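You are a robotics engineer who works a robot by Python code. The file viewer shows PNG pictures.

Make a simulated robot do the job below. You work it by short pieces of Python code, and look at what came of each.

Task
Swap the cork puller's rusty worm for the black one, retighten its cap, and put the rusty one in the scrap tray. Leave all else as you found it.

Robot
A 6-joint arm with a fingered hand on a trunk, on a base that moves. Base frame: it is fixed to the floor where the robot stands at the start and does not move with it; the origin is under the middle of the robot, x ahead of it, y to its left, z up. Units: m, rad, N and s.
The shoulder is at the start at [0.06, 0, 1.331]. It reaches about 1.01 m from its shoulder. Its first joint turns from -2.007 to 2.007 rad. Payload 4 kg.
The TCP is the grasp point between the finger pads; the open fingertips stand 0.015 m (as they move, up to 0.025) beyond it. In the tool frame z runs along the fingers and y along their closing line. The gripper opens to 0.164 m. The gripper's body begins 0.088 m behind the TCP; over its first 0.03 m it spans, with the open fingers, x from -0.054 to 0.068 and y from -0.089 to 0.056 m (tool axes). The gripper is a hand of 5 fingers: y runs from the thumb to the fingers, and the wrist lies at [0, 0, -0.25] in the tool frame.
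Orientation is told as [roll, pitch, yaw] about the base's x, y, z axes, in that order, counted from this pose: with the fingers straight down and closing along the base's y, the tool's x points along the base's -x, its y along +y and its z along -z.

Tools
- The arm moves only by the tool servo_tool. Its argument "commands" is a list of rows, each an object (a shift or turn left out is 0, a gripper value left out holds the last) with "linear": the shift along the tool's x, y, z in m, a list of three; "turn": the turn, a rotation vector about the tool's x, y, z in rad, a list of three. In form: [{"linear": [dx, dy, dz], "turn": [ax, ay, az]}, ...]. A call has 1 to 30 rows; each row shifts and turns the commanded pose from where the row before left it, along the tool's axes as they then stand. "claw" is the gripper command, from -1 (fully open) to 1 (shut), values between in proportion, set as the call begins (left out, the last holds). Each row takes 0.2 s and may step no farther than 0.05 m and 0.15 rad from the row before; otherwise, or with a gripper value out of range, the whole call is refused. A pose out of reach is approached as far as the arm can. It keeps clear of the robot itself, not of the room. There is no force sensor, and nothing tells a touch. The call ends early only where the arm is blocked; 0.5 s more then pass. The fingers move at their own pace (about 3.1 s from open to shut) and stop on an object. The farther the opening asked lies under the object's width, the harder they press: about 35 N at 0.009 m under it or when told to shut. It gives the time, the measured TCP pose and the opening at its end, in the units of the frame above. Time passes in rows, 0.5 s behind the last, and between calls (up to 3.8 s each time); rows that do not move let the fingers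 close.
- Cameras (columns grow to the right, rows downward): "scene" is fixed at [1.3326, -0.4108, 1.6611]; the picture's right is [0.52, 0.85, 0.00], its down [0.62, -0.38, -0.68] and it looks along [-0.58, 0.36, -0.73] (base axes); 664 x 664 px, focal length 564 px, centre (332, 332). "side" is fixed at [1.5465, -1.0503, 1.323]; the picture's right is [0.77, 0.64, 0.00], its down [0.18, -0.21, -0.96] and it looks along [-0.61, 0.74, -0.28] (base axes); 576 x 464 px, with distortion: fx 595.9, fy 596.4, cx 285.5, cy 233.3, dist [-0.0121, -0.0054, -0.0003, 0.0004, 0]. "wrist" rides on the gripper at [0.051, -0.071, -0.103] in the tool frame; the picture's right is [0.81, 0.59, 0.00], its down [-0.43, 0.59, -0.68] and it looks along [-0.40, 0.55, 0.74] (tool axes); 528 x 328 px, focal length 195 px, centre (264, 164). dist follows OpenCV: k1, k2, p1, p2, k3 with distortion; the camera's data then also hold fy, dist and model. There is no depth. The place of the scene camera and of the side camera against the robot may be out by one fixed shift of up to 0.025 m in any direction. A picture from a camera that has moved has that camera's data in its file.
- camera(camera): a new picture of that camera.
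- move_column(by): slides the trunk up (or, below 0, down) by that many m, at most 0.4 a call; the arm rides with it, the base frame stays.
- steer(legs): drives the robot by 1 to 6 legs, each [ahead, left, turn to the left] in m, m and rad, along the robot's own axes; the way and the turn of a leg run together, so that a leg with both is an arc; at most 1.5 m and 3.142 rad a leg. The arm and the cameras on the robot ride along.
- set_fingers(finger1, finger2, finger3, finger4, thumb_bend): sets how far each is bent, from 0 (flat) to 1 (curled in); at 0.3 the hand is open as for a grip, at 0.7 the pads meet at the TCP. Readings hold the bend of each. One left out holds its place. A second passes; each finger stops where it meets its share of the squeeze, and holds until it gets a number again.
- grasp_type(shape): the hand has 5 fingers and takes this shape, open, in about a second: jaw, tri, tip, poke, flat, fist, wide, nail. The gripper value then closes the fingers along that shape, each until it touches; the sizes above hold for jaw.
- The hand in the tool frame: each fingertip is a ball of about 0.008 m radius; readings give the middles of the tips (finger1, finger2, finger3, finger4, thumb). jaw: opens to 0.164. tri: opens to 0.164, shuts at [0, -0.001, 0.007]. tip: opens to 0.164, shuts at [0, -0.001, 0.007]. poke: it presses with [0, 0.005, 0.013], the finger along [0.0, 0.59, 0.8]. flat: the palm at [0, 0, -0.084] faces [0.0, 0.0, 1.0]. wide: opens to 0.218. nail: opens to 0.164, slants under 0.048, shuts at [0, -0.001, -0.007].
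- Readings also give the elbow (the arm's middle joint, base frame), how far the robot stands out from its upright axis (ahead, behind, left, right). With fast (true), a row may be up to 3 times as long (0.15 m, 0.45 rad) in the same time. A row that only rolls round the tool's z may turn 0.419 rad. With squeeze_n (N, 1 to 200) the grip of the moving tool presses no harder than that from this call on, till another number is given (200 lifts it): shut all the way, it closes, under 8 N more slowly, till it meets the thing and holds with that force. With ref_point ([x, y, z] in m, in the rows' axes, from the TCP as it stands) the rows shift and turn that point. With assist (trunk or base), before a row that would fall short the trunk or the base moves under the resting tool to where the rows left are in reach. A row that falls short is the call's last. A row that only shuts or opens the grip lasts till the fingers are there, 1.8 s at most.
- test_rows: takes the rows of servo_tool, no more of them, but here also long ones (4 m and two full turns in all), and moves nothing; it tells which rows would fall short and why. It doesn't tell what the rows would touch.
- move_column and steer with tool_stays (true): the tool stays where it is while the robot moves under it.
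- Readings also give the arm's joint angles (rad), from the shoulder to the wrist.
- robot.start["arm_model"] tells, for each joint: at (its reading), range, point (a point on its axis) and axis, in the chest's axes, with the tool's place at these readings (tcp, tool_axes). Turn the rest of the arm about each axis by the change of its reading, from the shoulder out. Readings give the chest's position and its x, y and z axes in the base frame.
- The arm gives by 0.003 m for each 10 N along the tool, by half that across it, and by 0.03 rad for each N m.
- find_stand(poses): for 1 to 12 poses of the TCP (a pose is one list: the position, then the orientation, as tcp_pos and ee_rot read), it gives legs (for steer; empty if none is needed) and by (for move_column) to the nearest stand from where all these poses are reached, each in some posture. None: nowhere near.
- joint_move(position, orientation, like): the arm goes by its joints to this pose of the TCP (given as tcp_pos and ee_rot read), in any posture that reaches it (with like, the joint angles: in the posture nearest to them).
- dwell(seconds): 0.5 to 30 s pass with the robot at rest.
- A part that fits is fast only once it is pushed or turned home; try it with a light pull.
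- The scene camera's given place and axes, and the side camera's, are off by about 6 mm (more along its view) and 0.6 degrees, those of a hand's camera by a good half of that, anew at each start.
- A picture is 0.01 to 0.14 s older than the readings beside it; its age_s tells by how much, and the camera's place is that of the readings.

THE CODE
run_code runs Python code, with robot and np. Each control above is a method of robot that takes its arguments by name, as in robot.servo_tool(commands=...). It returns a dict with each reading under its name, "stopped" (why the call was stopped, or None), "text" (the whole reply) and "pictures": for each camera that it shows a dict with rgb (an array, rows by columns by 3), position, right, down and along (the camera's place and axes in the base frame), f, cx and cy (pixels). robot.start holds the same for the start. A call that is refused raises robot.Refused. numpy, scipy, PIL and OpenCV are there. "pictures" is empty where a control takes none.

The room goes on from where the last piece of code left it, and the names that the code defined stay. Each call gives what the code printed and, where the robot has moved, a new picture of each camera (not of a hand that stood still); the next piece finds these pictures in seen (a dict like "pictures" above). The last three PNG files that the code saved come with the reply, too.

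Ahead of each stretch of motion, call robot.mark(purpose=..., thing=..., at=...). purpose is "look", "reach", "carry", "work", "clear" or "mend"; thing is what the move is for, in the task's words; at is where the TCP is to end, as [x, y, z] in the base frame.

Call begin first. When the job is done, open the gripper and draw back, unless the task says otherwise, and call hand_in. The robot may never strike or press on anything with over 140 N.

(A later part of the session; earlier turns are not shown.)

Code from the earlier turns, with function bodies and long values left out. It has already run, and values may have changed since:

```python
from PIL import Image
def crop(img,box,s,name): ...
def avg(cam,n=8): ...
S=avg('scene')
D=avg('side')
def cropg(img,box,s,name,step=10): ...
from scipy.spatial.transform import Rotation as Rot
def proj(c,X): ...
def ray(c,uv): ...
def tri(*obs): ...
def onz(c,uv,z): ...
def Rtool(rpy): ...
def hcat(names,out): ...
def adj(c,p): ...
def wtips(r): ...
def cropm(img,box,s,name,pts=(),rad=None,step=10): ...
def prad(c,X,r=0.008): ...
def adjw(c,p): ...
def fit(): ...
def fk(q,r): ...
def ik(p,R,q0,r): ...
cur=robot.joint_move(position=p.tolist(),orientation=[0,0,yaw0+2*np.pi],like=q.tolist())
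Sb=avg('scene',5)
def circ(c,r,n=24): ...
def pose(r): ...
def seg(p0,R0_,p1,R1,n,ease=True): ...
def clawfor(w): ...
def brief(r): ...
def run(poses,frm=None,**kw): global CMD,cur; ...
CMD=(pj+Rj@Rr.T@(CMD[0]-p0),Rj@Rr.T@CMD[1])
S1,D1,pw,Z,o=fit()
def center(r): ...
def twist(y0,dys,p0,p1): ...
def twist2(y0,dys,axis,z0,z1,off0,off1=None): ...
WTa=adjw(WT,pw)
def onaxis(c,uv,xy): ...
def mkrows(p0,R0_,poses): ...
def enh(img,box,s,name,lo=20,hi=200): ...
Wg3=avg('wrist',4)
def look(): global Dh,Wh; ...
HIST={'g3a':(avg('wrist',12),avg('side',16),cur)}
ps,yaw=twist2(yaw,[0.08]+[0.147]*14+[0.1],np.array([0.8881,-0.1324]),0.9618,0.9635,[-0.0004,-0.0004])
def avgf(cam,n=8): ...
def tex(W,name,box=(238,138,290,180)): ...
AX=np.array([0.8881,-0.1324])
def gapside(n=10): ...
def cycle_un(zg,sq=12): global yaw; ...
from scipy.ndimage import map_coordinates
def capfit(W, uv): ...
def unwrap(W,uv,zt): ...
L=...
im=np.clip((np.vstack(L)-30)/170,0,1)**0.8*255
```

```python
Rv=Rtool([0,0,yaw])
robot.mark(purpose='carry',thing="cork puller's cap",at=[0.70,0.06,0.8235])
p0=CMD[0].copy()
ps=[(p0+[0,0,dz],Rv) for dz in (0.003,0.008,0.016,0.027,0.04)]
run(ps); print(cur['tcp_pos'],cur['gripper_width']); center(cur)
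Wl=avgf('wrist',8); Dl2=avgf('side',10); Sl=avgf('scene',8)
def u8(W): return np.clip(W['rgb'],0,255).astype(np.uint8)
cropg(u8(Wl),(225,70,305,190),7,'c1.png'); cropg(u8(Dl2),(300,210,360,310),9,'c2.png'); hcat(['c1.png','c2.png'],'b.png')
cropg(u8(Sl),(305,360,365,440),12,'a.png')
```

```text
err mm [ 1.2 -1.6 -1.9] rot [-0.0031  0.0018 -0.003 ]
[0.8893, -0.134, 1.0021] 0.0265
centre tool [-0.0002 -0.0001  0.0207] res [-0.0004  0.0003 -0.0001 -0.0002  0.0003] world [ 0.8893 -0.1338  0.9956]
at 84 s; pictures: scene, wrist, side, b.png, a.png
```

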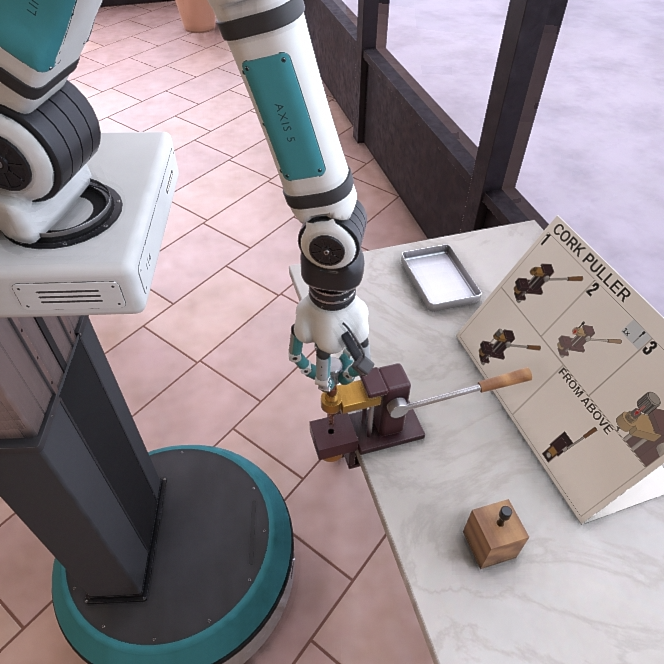

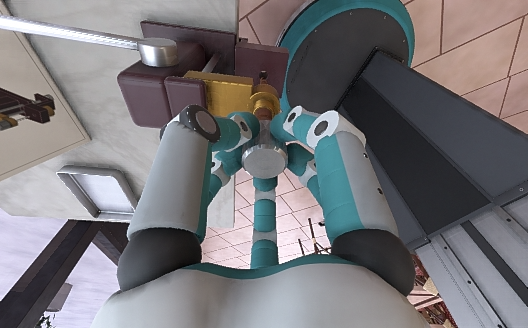

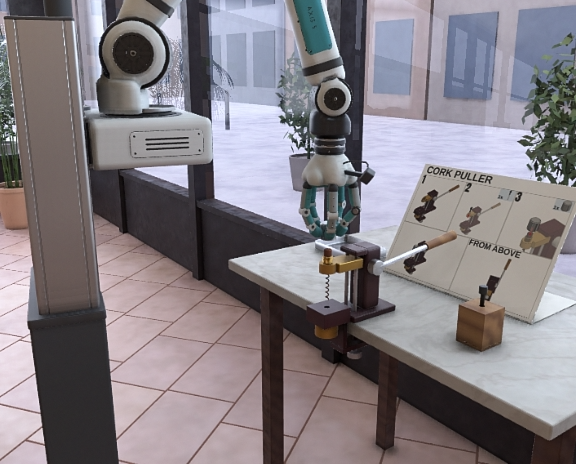

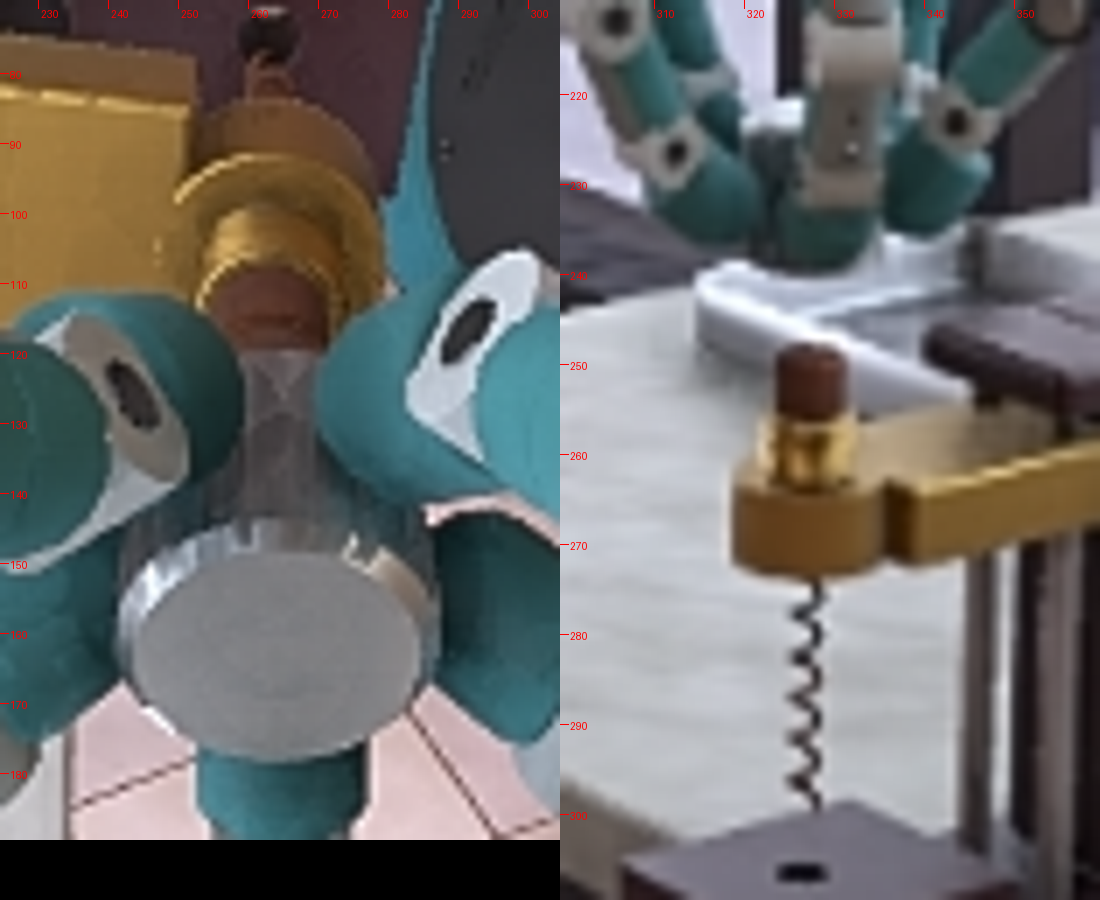

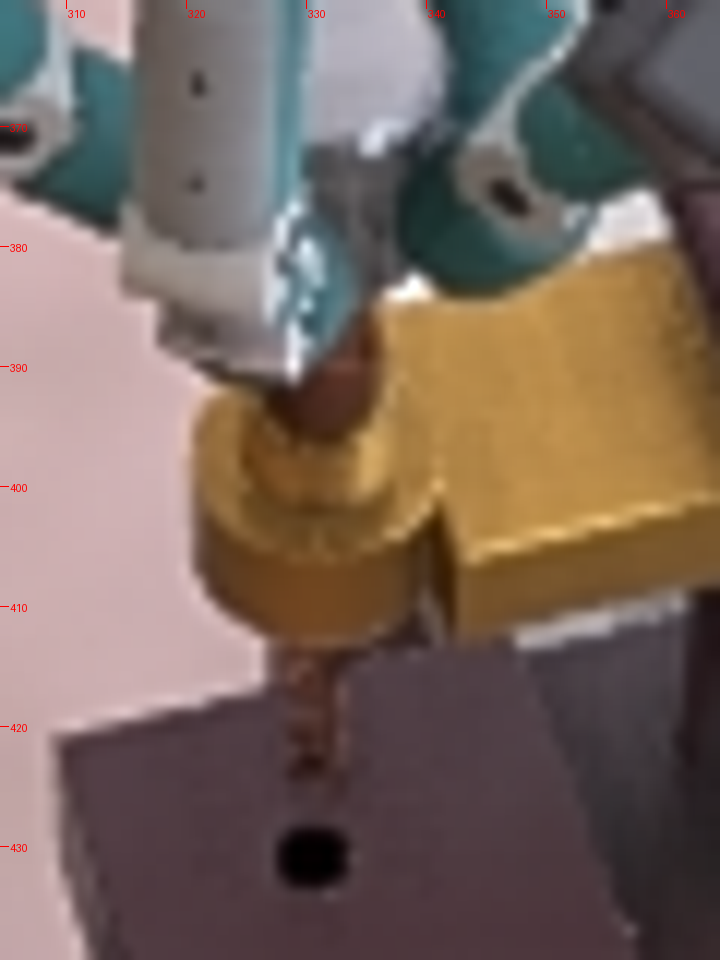

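```python
def bez(pts,R0_,R1,n,rs=(0,1)):
    pts=np.array(pts,float); k=len(pts)-1
    from math import comb
    u=np.linspace(0,1,400); B=sum(comb(k,i)*((1-u)**(k-i)*u**i)[:,None]*pts[i] for i in range(k+1))
    L=np.r_[0,np.cumsum(np.linalg.norm(np.diff(B,axis=0),axis=1))]; L/=L[-1]
    rv=Rot.from_matrix(R0_.T@R1).as_rotvec(); out=[]
    for i in range(1,n+1):
        s=i/n; s=0.2*s+0.8*(0.5-0.5*np.cos(np.pi*s))
        t=np.clip((s-rs[0])/(rs[1]-rs[0]),0,1)
        out.append((np.array([np.interp(s,L,B[:,j]) for j in range(3)]),R0_@Rot.from_rotvec(rv*t).as_matrix()))
    return out
ps=bez([CMD[0],[0.78,-0.04,1.02],[0.70,0.06,1.0],[0.70,0.06,0.90],[0.70,0.06,0.829]],Rv,Rv,14)
ps+=[(np.array([0.70,0.06,z]),Rv) for z in (0.826,0.824,0.8228)]
run(ps); brief(cur); center(cur)
Wt=avgf('wrist',6); Dt=avgf('side',8); St=avgf('scene',8)
u=proj(D1,[0.70,0.06,0.81]).astype(int); v=proj(S1,[0.70,0.06,0.81]).astype(int)
cropg(u8(Dt),(u[0]-30,u[1]-35,u[0]+30,u[1]+25),9,'c1.png'); cropg(u8(St),(v[0]-30,v[1]-35,v[0]+30,v[1]+25),9,'c2.png'); hcat(['c1.png','c2.png'],'a.png')
cropg(u8(Wt),(225,95,305,190),8,'b.png')
```

```text
err mm [-0.1  1.2 -1.1] rot [-0.0049  0.0008 -0.003 ]
time 87.7
stopped None
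tcp_pos [0.6999, 0.0612, 0.8217]
ee_rot [0.003, 0.004, 2.042]
gripper_width 0.0265
bend [0.64, 0.64, 0.64, 0.64, 0.63]
fingertips [[0.0192, -0.0064, 0.0074], [0.0116, 0.0154, 0.0063], [-0.0105, 0.017, 0.0054], [-0.0198, -0.0066, 0.0062], [-0.0002, -0.0205, 0.0056]]
joint angles [-0.394, 1.086, 0.0, 1.852, -0.002, 0.206, -2.15]
chest position [0.6211, -0.436, 1.3314]
EXTRA joints allow a turn about the tool's z of [5.061, -0.873]
centre tool [-0.0004 -0.0006  0.0202] res [ 0.0003 -0.0002  0.0001  0.0001 -0.0002] world [0.7002 0.0618 0.8155]
at 88 s; pictures: scene, wrist, side, a.png, b.png
```

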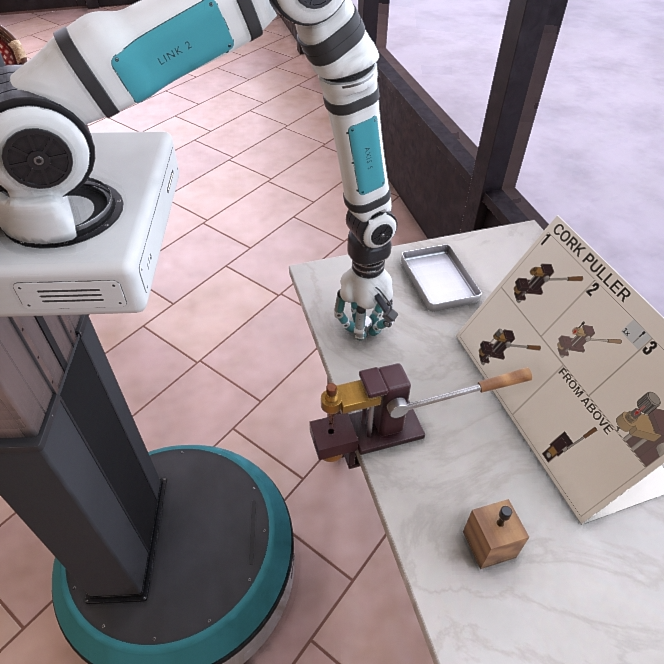

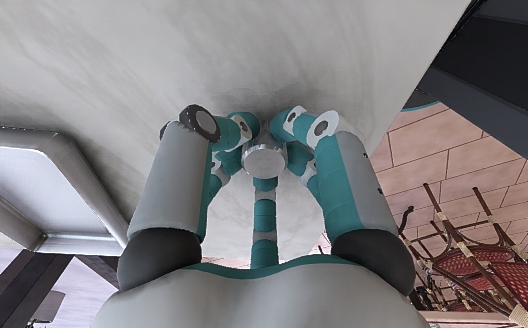

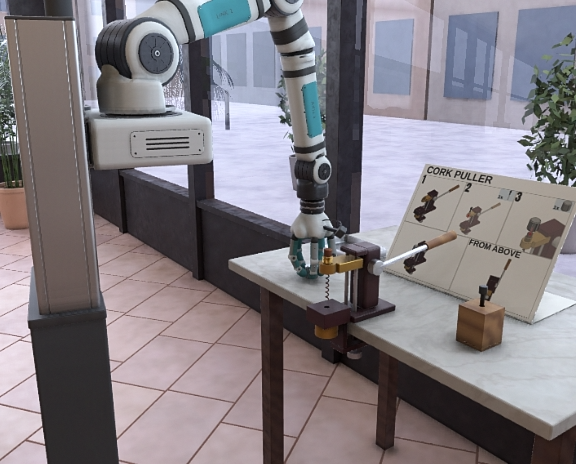

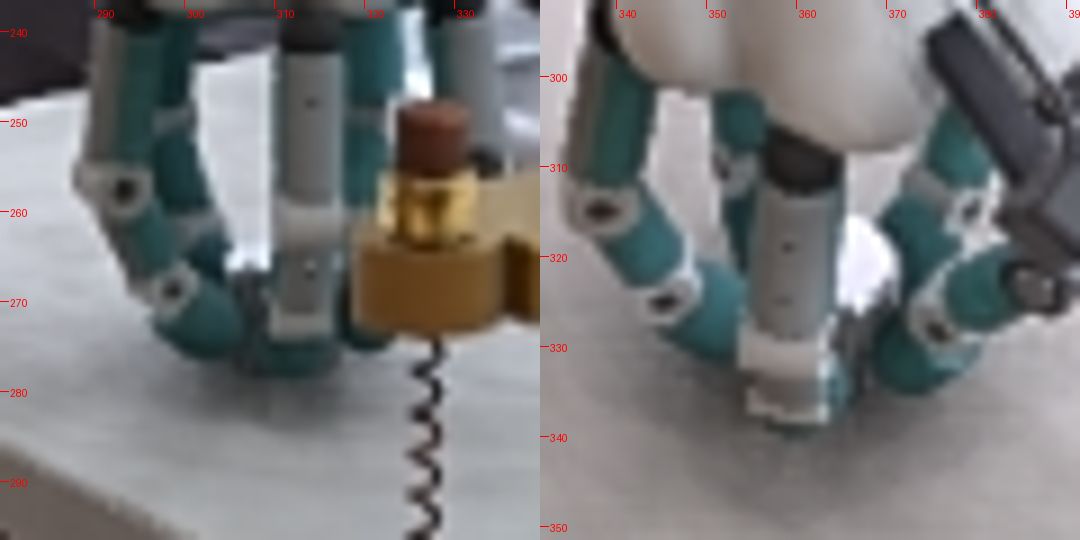

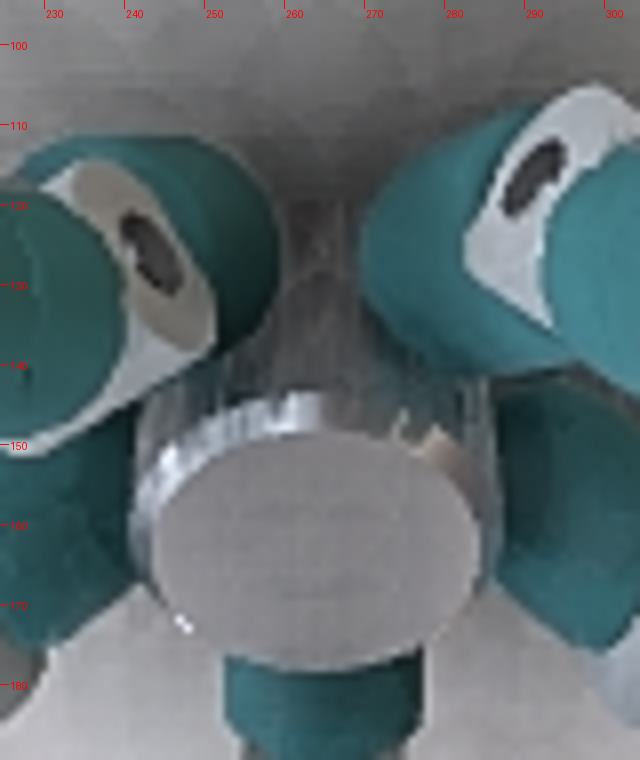

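```python
robot.mark(purpose='clear',thing="cork puller's cap",at=[0.70,0.06,0.87])
CAPCMD=CMD[0].copy(); CAPREAD=np.array(cur['tcp_pos'])
run([CMD,CMD,(CMD[0]+[0,0,0.004],Rv),(CMD[0]+[0,0,0.016],Rv),(CMD[0]+[0,0,0.035],Rv)],claw=clawfor(0.046))
Wcap=avgf('wrist',4); rcap=cur
robot.mark(purpose='reach',thing="rusty worm",at=[0.8881,-0.1324,0.958])
ps=bez([CMD[0],[0.70,0.06,0.97],[0.76,0.0,1.03],[0.8881,-0.1324,1.04],[0.8881,-0.1324,0.982]],Rv,Rv,14)
run(ps,claw=clawfor(0.034)); brief(cur); center(cur)
Wr=avgf('wrist',8); Dr=avgf('side',8); Sr=avgf('scene',8)
w=adjw(Wr,pw)
H=np.array([0.8878,-0.1326,0.957])
cropm(u8(Wr),(225,85,305,185),9,'a.png',proj(w,np.vstack([circ(H,0.008,12),circ(H-[0,0,0.014],0.011,12)])))
cropm(u8(Dr),(305,225,350,280),14,'c1.png',proj(D1,np.vstack([circ(H,0.008,8),circ(H-[0,0,0.014],0.011,8)])))
cropg(u8(Sr),(340,310,385,350),12,'c2.png'); hcat(['c1.png','c2.png'],'b.png')
```

```text
err mm [-0.2  0.8 -1.6] rot [-0.0022 -0.     -0.003 ]
err mm [ 0.4 -0.4 -1.7] rot [-0.0031  0.0018 -0.003 ]
time 93.3
stopped None
tcp_pos [0.8885, -0.1328, 0.9803]
ee_rot [0.003, 0.002, 2.042]
gripper_width 0.0333
bend [0.62, 0.62, 0.62, 0.62, 0.62]
fingertips [[0.0236, -0.0071, 0.0068], [0.0141, 0.0198, 0.0066], [-0.014, 0.0201, 0.0067], [-0.0236, -0.0074, 0.0053], [0.0007, -0.0247, 0.007]]
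joint angles [0.248, 0.534, 0.0, 2.367, -0.007, 0.243, -2.789]
chest position [0.6221, -0.4375, 1.3307]
EXTRA joints allow a turn about the tool's z of [5.76, -0.175]
centre tool [-0.0001 -0.0002  0.0246] res [ 0.0001 -0.0001  0.      0.     -0.0001] world [ 0.8886 -0.1327  0.9738]
at 93 s; pictures: scene, wrist, side, a.png, b.png
```

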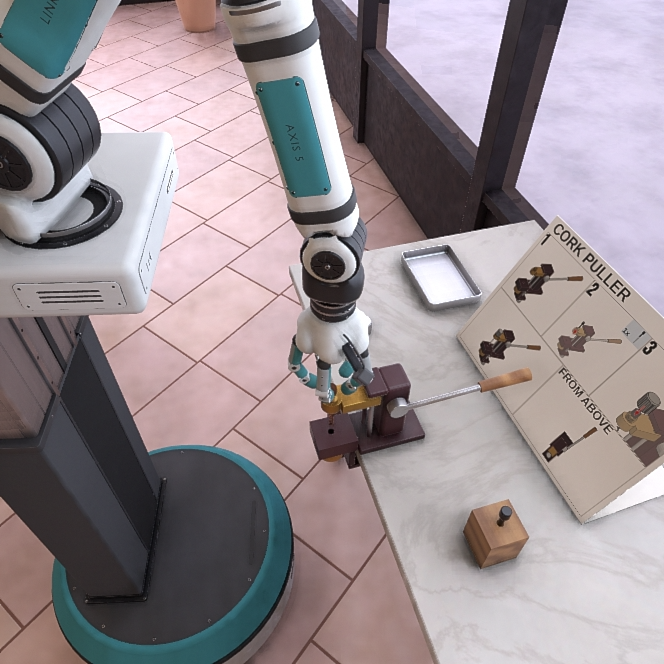

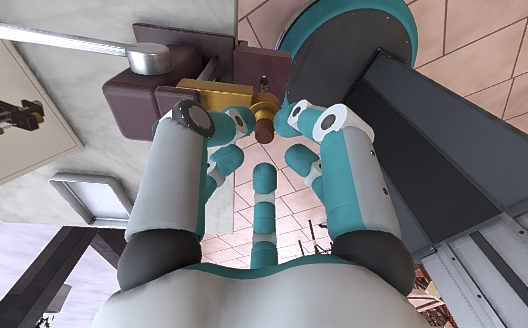

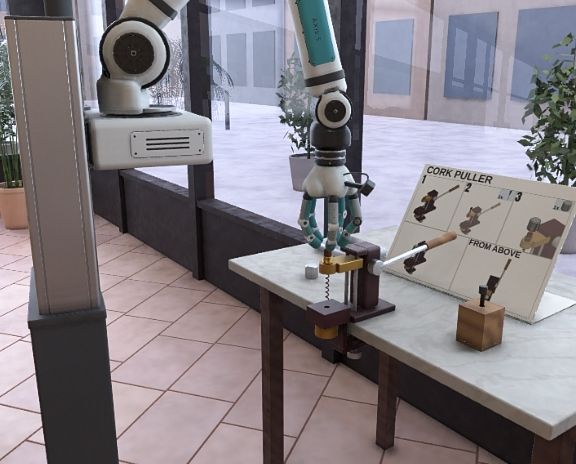

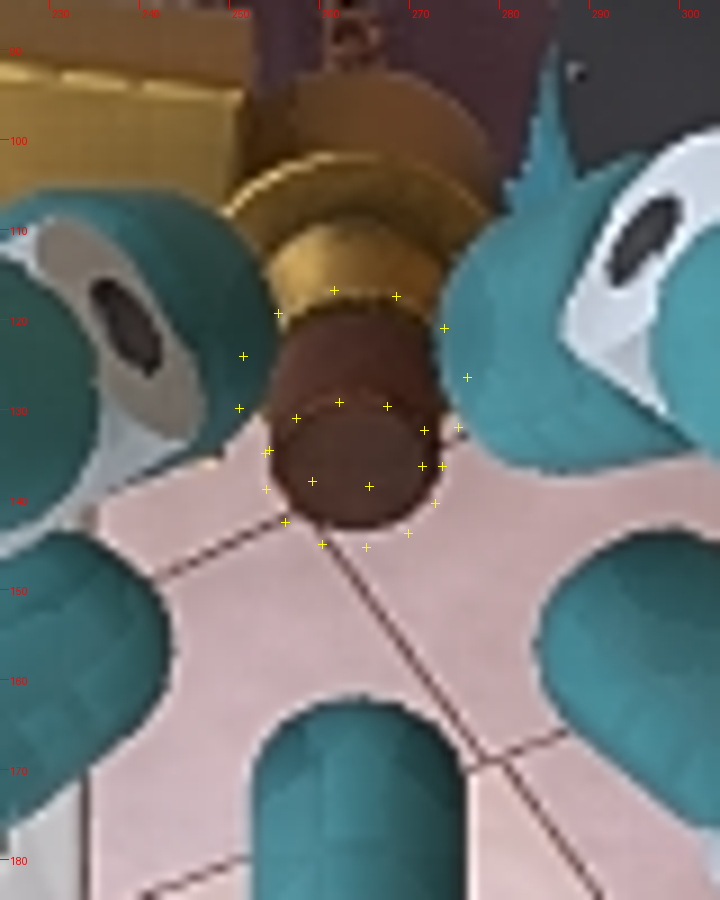

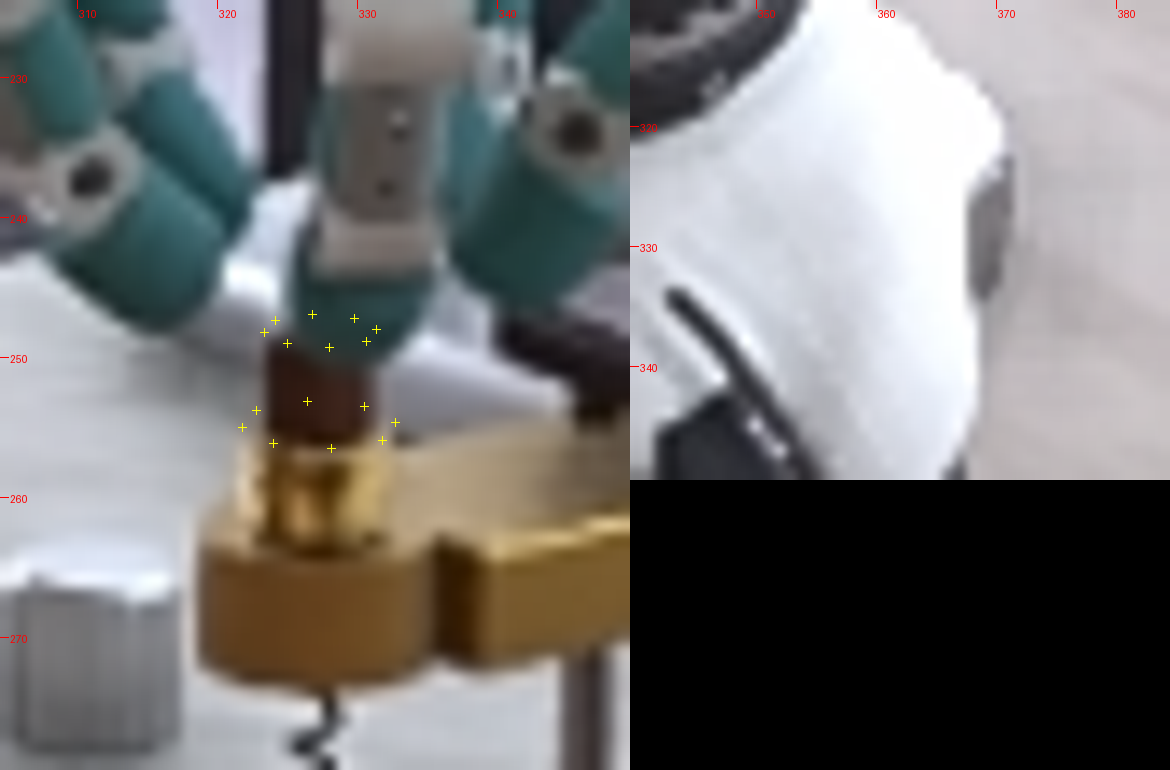

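```python
run(seg(*CMD,np.array([0.8883,-0.1324,0.9583]),Rv,4),claw=clawfor(0.028)); print(cur['tcp_pos'])
run([CMD],claw=1,squeeze_n=8); brief(cur); center(cur)
WORM0=(CMD[0].copy(),cur)
Wq=avgf('wrist',10); Dq=avgf('side',10); Sq=avgf('scene',10)
cropg(u8(Wq),(225,75,305,180),8,'c1.png'); cropg(u8(Dq),(300,225,360,315),9,'c2.png'); hcat(['c1.png','c2.png'],'b.png')
```

```text
err mm [-0.6 -0.1 -1.5] rot [-0.0031  0.0018 -0.003 ]
[0.8877, -0.1325, 0.9568]
err mm [-1.  -0.1 -1.3] rot [-0.0031  0.0018 -0.003 ]
time 95.9
stopped None
tcp_pos [0.8873, -0.1325, 0.957]
ee_rot [0.003, 0.002, 2.042]
gripper_width 0.0099
bend [0.67, 0.67, 0.67, 0.67, 0.67]
fingertips [[0.0117, -0.0039, 0.007], [0.009, 0.0108, 0.0071], [-0.0076, 0.0107, 0.0069], [-0.0123, -0.0036, 0.0072], [-0.0003, -0.0132, 0.0071]]
joint angles [0.246, 0.613, 0.0, 2.344, -0.012, 0.188, -2.782]
chest position [0.6219, -0.4378, 1.3307]
EXTRA joints allow a turn about the tool's z of [5.76, -0.175]
centre tool [0.0001 0.0004 0.0131] res [-0.0007  0.0006 -0.0003 -0.0001  0.0005] world [ 0.8869 -0.1328  0.9499]
at 96 s; pictures: scene, wrist, side, b.png
```

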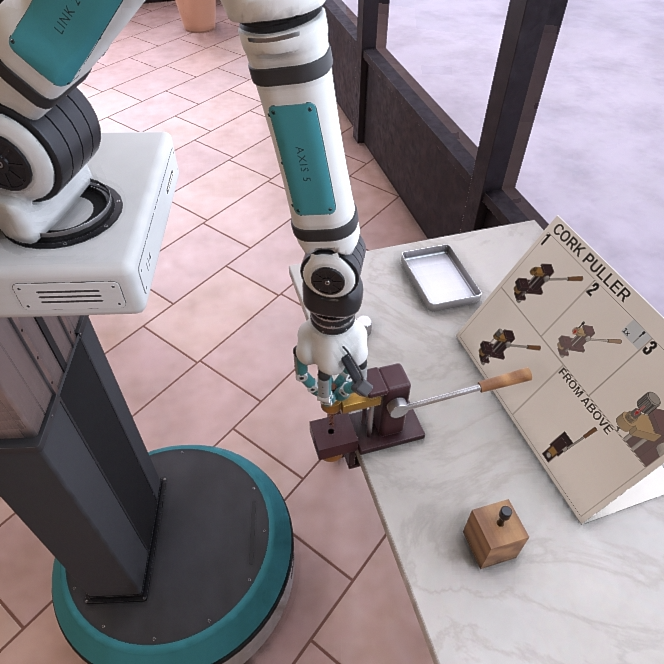

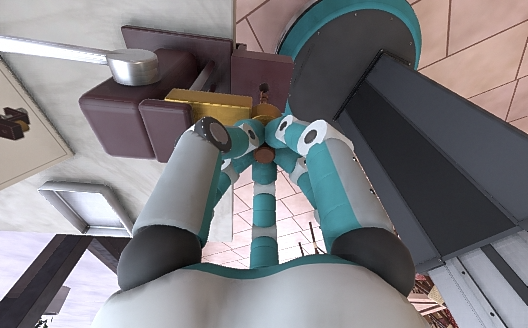

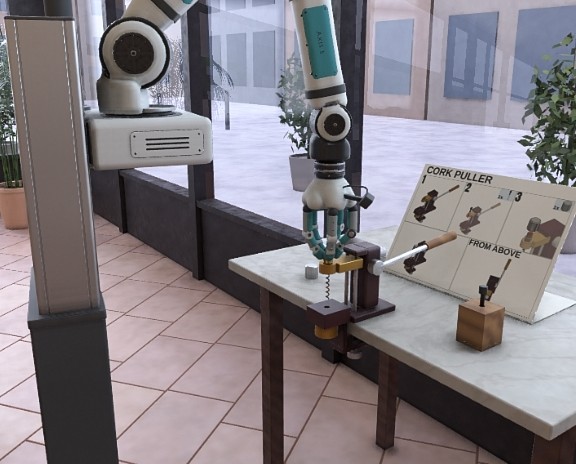

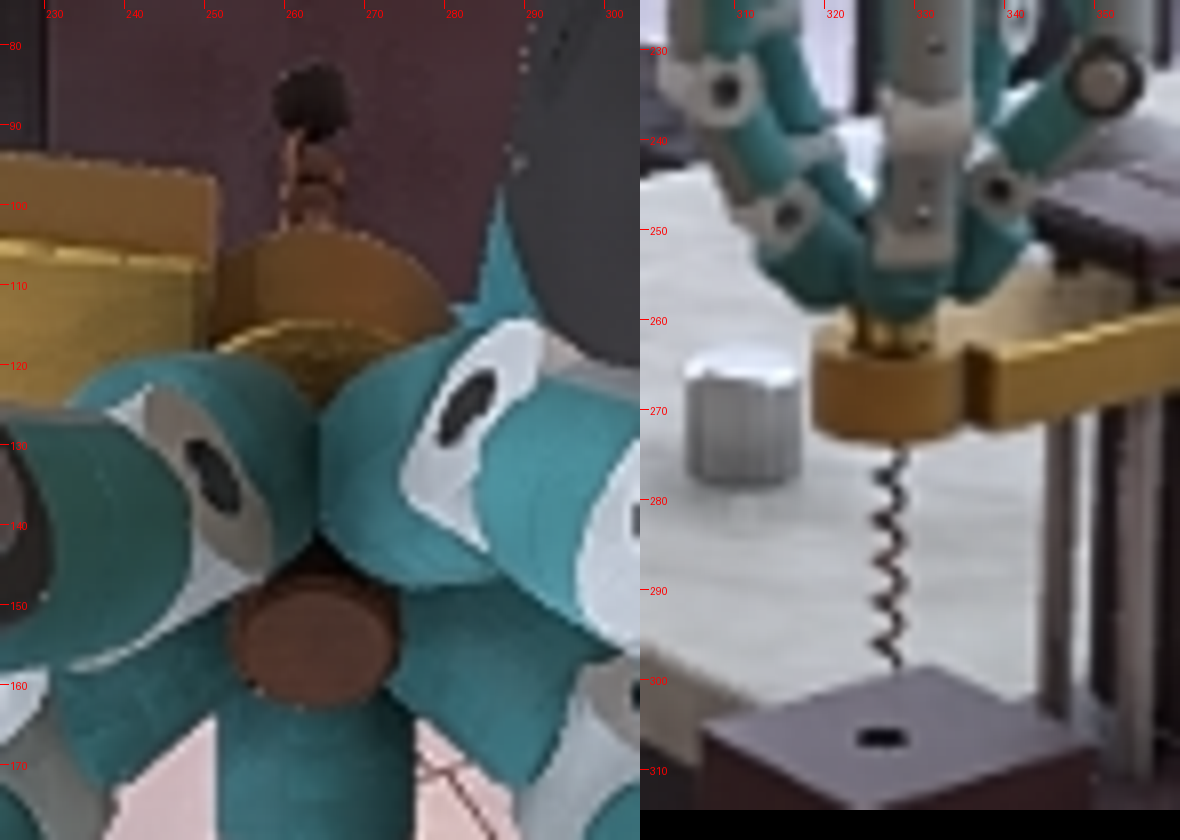

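```python
robot.mark(purpose='carry',thing="rusty worm",at=[0.63,0.28,0.86])
p0=CMD[0].copy()
ps=[(p0+[0,0,dz],Rv) for dz in (0.003,0.009,0.018,0.03,0.044,0.058,0.072,0.086,0.099,0.109,0.116)]
run(ps); brief(cur); center(cur)
Wu=avgf('wrist',12); Du=avgf('side',12); Su=avgf('scene',12); ru=cur
cropg(u8(Wu),(235,60,295,170),9,'c1.png'); cropg(u8(Du),(305,180,355,280),10,'c2.png'); hcat(['c1.png','c2.png'],'b.png')
cropg(u8(Su),(310,325,360,420),11,'a.png')
```

```text
err mm [ 0.9 -1.2 -3.6] rot [-0.0031  0.0018 -0.003 ]
time 98.5
stopped None
tcp_pos [0.8892, -0.1336, 1.0707]
ee_rot [0.003, 0.002, 2.042]
gripper_width 0.0098
bend [0.67, 0.67, 0.67, 0.67, 0.67]
fingertips [[0.0117, -0.0039, 0.007], [0.0083, 0.0097, 0.0078], [-0.0076, 0.0107, 0.0069], [-0.0123, -0.0036, 0.0072], [-0.0003, -0.0132, 0.0071]]
joint angles [0.25, 0.253, 0.0, 2.407, -0.005, 0.483, -2.793]
chest position [0.6221, -0.4375, 1.3313]
EXTRA joints allow a turn about the tool's z of [5.76, -0.175]
centre tool [-0.0003 -0.      0.0129] res [-0.0003  0.0001  0.0001 -0.0003  0.0003] world [ 0.8891 -0.1334  1.0635]
at 99 s; pictures: scene, wrist, side, b.png, a.png
```

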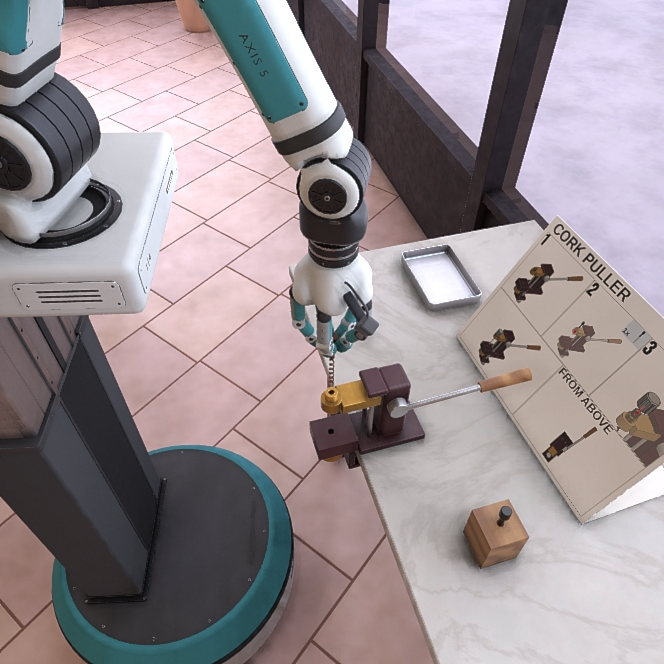

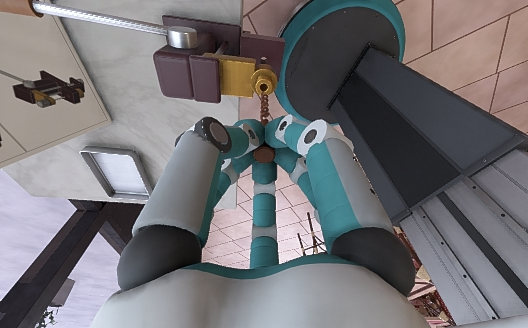

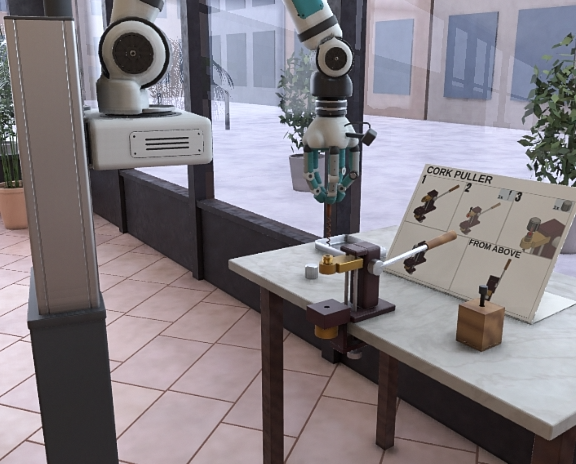

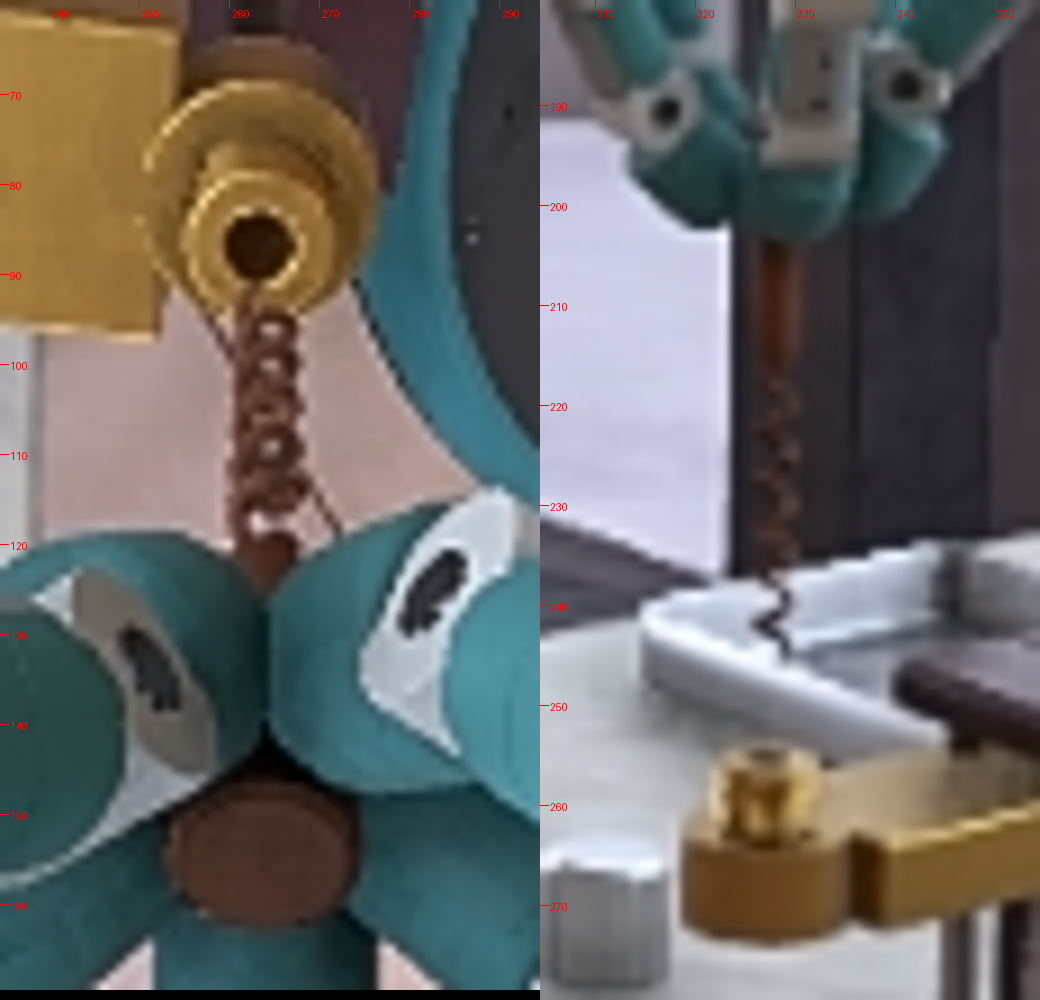

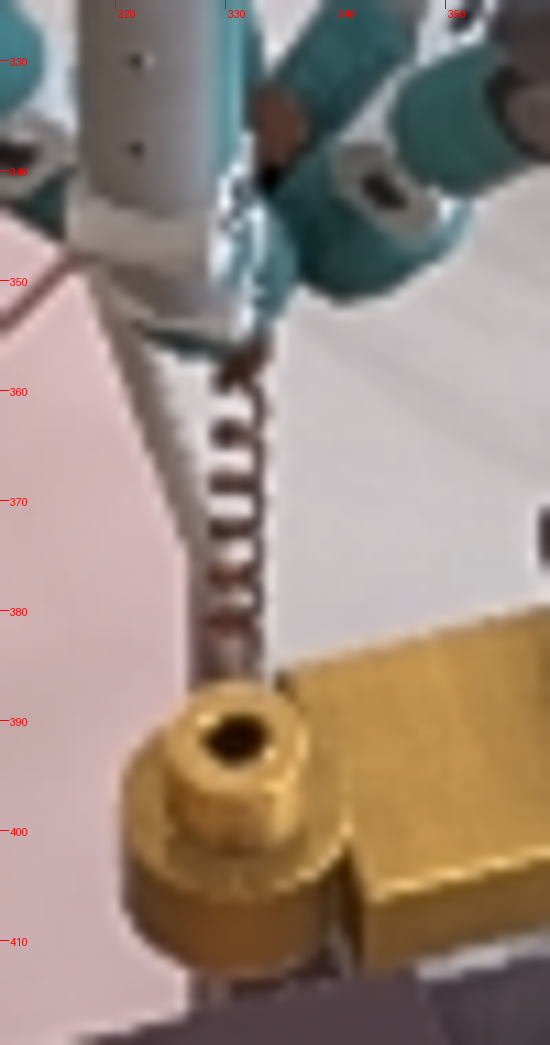

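```python
cropg(u8(Du),(305,228,395,268),12,'a.png')
wu=adjw(Wu,pw)
cropg(u8(Wu),(70,135,170,210),10,'b.png')
for zr in (0.818,0.822):
    T=np.array([onz(S1,uv,zr) for uv in [(400.5,251),(447,243.3),(482.5,294.5),(431,304.5)]]); print(T,T.mean(0),np.linalg.norm(T[0]-T[1]),np.linalg.norm(T[1]-T[2]))
    print(proj(D1,T)); print(proj(wu,T))
print('inner floor corners',[onz(S1,uv,0.801) for uv in [(444,252),(404,259.5)]])
```

```text
[[0.5501 0.2647 0.818 ]
 [0.5838 0.3746 0.818 ]
 [0.7583 0.3272 0.818 ]
 [0.7251 0.2144 0.818 ]] [0.6543 0.2952 0.818 ] 0.11491967637513968 0.18084597374080355
[[313.0244 240.7801]
 [344.2961 234.7358]
 [387.024  249.4032]
 [354.0842 256.859 ]]
[[150.496  201.5742]
 [109.8669 198.5045]
 [ 77.3853 151.4494]
 [130.4443 156.2367]]
[[0.5539 0.2614 0.822 ]
 [0.5874 0.3708 0.822 ]
 [0.7611 0.3237 0.822 ]
 [0.7281 0.2113 0.822 ]] [0.6576 0.2918 0.822 ] 0.11436205700520445 0.17996846328207686
[[313.3922 239.933 ]
 [344.6071 233.9259]
 [387.2962 248.5004]
 [354.4201 255.9084]]
[[150.2708 201.811 ]
 [109.4294 198.7306]
 [ 76.6198 151.4313]
 [130.033  156.2494]]
inner floor corners [array([0.59  , 0.3637, 0.801 ]), array([0.5632, 0.2671, 0.801 ])]
at 99 s; pictures: a.png, b.png
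```

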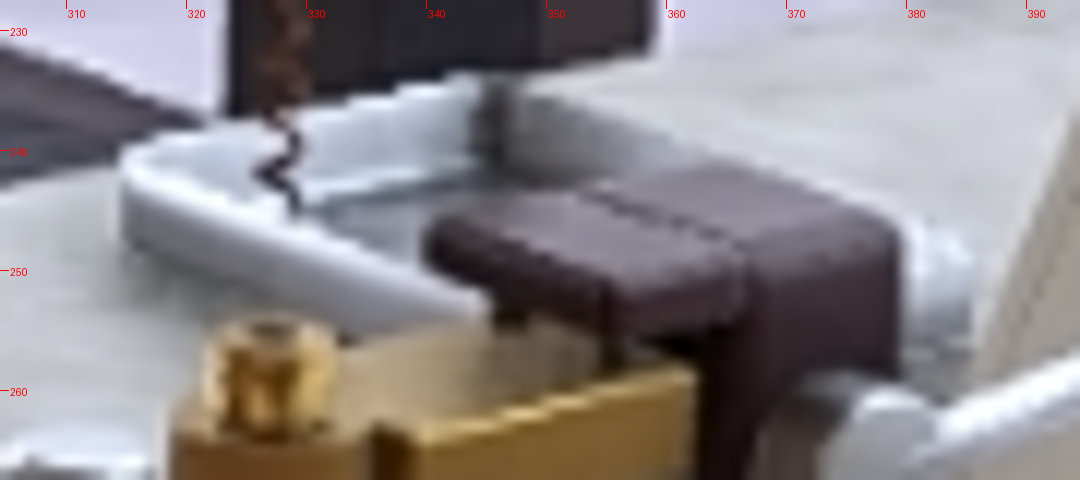

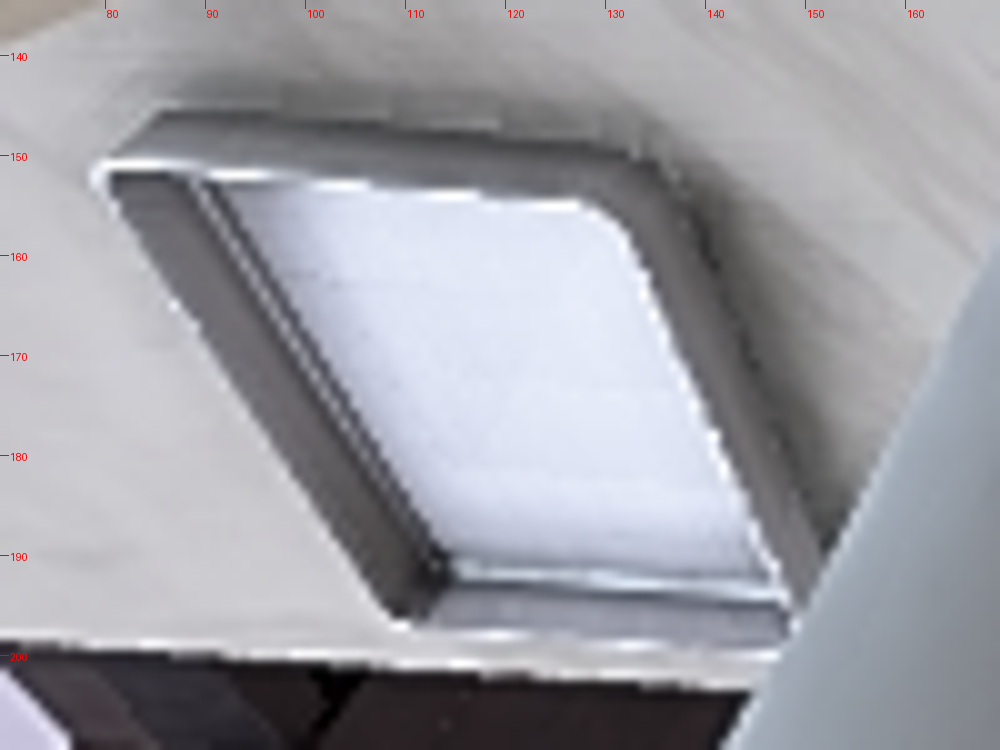

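```python
phi=np.radians(19); tilt=np.radians(60)
hd=np.array([np.cos(phi),np.sin(phi),0]); axis=np.cross([0,0,-1],hd)
Rt=Rot.from_rotvec(axis*tilt).as_matrix()@Rtool([0,0,np.radians(109)])
print(Rt[:,2])
C=np.array([0.657,0.293,0]); ul=np.array([np.cos(np.radians(-16)),np.sin(np.radians(-16)),0]); un=np.array([-ul[1],ul[0],0])
TIP=C+0.012*ul+0.052*hd+[0,0,0.809]
PT=TIP-0.108*Rt[:,2]; print(PT,'tip in tray',(TIP-C)@ul,(TIP-C)@un,'head lying',(TIP-0.107*hd-C)@ul,(TIP-0.107*hd-C)@un)
psT=bez([CMD[0],[0.76,-0.03,1.085],[0.62,0.25,1.03],PT+[0,0,0.08],PT+[0,0,0.012]],Rv,Rt,22,rs=(0.05,0.9))
q=np.array(cur['joint angles'])
for p,R in psT:
    q,c=ik(p,R,q,cur); print(p,p+0.108*R[:,2],q.round(2),round(c,7))
print(robot.test_rows(commands=mkrows(*CMD,psT+[(PT,Rt)]))['text'])
print(max(np.linalg.norm(r['linear']) for r in mkrows(*CMD,psT)),max(np.linalg.norm(r['turn']) for r in mkrows(*CMD,psT)))
```

```text
[ 0.8188  0.282  -0.5   ]
[0.6293 0.2762 0.863 ] tip in tray 0.05459590630302751 0.02982597469025437 head lying -0.03305336243589466 -0.031546703999307577
[ 0.8825 -0.1276  1.0747] [ 0.8825 -0.1276  0.9667] [ 0.23  0.25  0.    2.41  0.    0.49 -2.78] 0.0
[ 0.8733 -0.1196  1.0752] [ 0.8733 -0.1196  0.9672] [ 0.19  0.25  0.    2.41  0.    0.49 -2.75] 0.0
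[ 0.8612 -0.1082  1.0755] [ 0.8629 -0.1075  0.9675] [ 0.14  0.24  0.    2.42 -0.02  0.47 -2.67] 0.0
[ 0.8467 -0.0932  1.0753] [ 0.8528 -0.0906  0.9675] [ 0.06  0.23  0.    2.43 -0.08  0.43 -2.53] 0.0
[ 0.8301 -0.0747  1.0743] [ 0.8415 -0.0699  0.967 ] [-0.03  0.23  0.    2.44 -0.19  0.39 -2.33] 0.0
[ 0.8121 -0.0529  1.0724] [ 0.8296 -0.0457  0.966 ] [-0.14  0.25  0.    2.43 -0.37  0.36 -2.05] 0.0
[ 0.793  -0.0281  1.0693] [ 0.8171 -0.0183  0.9645] [-0.25  0.28  0.    2.41 -0.59  0.35 -1.73] 0.0
[ 0.7734 -0.0008  1.0649] [0.8045 0.0118 0.9623] [-0.36  0.33  0.    2.37 -0.8   0.38 -1.41] 0.0
[0.7535 0.0285 1.0592] [0.792  0.0438 0.9594] [-0.47  0.4   0.    2.31 -0.96  0.44 -1.15] 0.0
[0.7339 0.0593 1.0519] [0.7798 0.0772 0.9558] [-0.56  0.49  0.    2.22 -1.06  0.52 -0.97] 0.0
[0.7149 0.0908 1.0431] [0.768  0.1113 0.9513] [-0.64  0.58  0.    2.12 -1.12  0.61 -0.84] 0.0
[0.6969 0.1224 1.0325] [0.7569 0.1451 0.9456] [-0.71  0.68  0.    2.01 -1.15  0.7  -0.76] 0.0
[0.6803 0.1533 1.0201] [0.7468 0.178  0.9386] [-0.76  0.79  0.    1.88 -1.16  0.79 -0.71] 0.0
[0.6655 0.1826 1.0058] [0.7377 0.2091 0.93  ] [-0.8   0.91  0.    1.74 -1.17  0.88 -0.69] 0.0
[0.6528 0.2095 0.9895] [0.7302 0.2374 0.9195] [-0.83  1.02  0.    1.59 -1.18  0.96 -0.67] 0.0
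[0.6427 0.2329 0.9712] [0.7245 0.2619 0.9069] [-0.85  1.14  0.    1.44 -1.19  1.04 -0.67] 0.0
[0.6355 0.2516 0.9511] [0.721  0.2815 0.8923] [-0.86  1.26  0.    1.28 -1.21  1.11 -0.68] 0.0
[0.6313 0.2646 0.9305] [0.7198 0.2951 0.8765] [-0.87  1.38  0.    1.14 -1.22  1.17 -0.68] 0.0
[0.6296 0.2719 0.911 ] [0.718  0.3024 0.857 ] [-0.87  1.45  0.    1.05 -1.21  1.18 -0.71] 0.0
[0.6292 0.2751 0.8947] [0.7176 0.3055 0.8407] [-0.87  1.5   0.    0.98 -1.21  1.18 -0.72] 0.0
[0.6292 0.276  0.8825] [0.7177 0.3065 0.8285] [-0.87  1.54  0.    0.94 -1.21  1.18 -0.72] 0.0
[0.6293 0.2762 0.875 ] [0.7177 0.3066 0.821 ] [-0.87  1.56  0.    0.91 -1.21  1.18 -0.73] 0.0
every row is in reach
fingertips at the last pose, as now bent (base frame): [[0.643, 0.268, 0.861], [0.635, 0.27, 0.849], [0.629, 0.285, 0.848], [0.635, 0.292, 0.861], [0.643, 0.281, 0.869]]
0.03785620889523937 0.08201350518999904
at 99 s; pictures: scene, wrist, side
```

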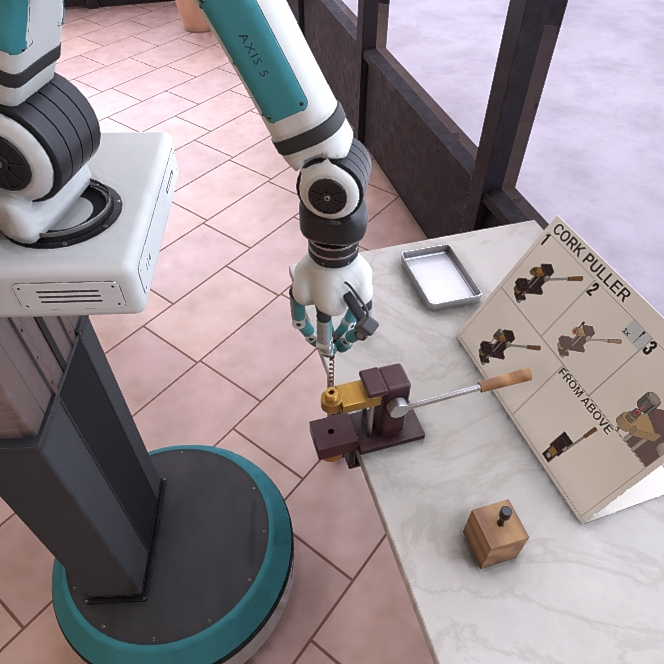

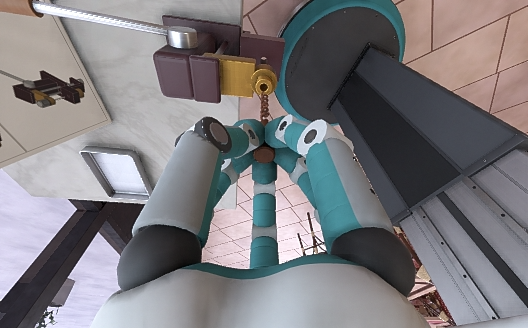

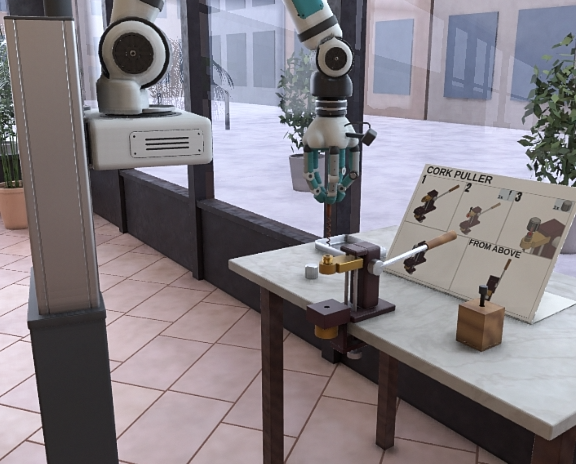

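```python
robot.mark(purpose='carry',thing="rusty worm",at=PT.round(3).tolist())
run(psT); brief(cur)
Wv=avgf('wrist',6); Dv=avgf('side',8); Sv=avgf('scene',8)
p,R=pose(cur); tip=p+0.108*R[:,2]; print(tip)
cropm(u8(Sv),(370,205,500,325),8,'a.png',proj(S1,[tip,tip*[1,1,0]+[0,0,0.801]]))
cropm(u8(Dv),(280,185,400,270),9,'b.png',proj(D1,[tip]))
```

```text
err mm [ 3.2329  0.4287 -1.9   ] rot [-0.0042  0.003  -0.0004]
time 104.0
stopped None
tcp_pos [0.6325, 0.2766, 0.8731]
ee_rot [-1.043, 0.003, 1.902]
gripper_width 0.0091
bend [0.67, 0.67, 0.67, 0.67, 0.68]
fingertips [[0.0117, -0.0039, 0.007], [0.0083, 0.0097, 0.0078], [-0.0076, 0.0107, 0.0069], [-0.0123, -0.0036, 0.0072], [-0.0003, -0.0132, 0.0071]]
joint angles [-0.864, 1.555, 0.0, 0.929, -1.208, 1.176, -0.724]
chest position [0.6184, -0.4362, 1.331]
EXTRA joints allow a turn about the tool's z of [3.665, -2.269]
[0.7208 0.3068 0.8187]
at 104 s; pictures: scene, wrist, side, a.png, b.png
```

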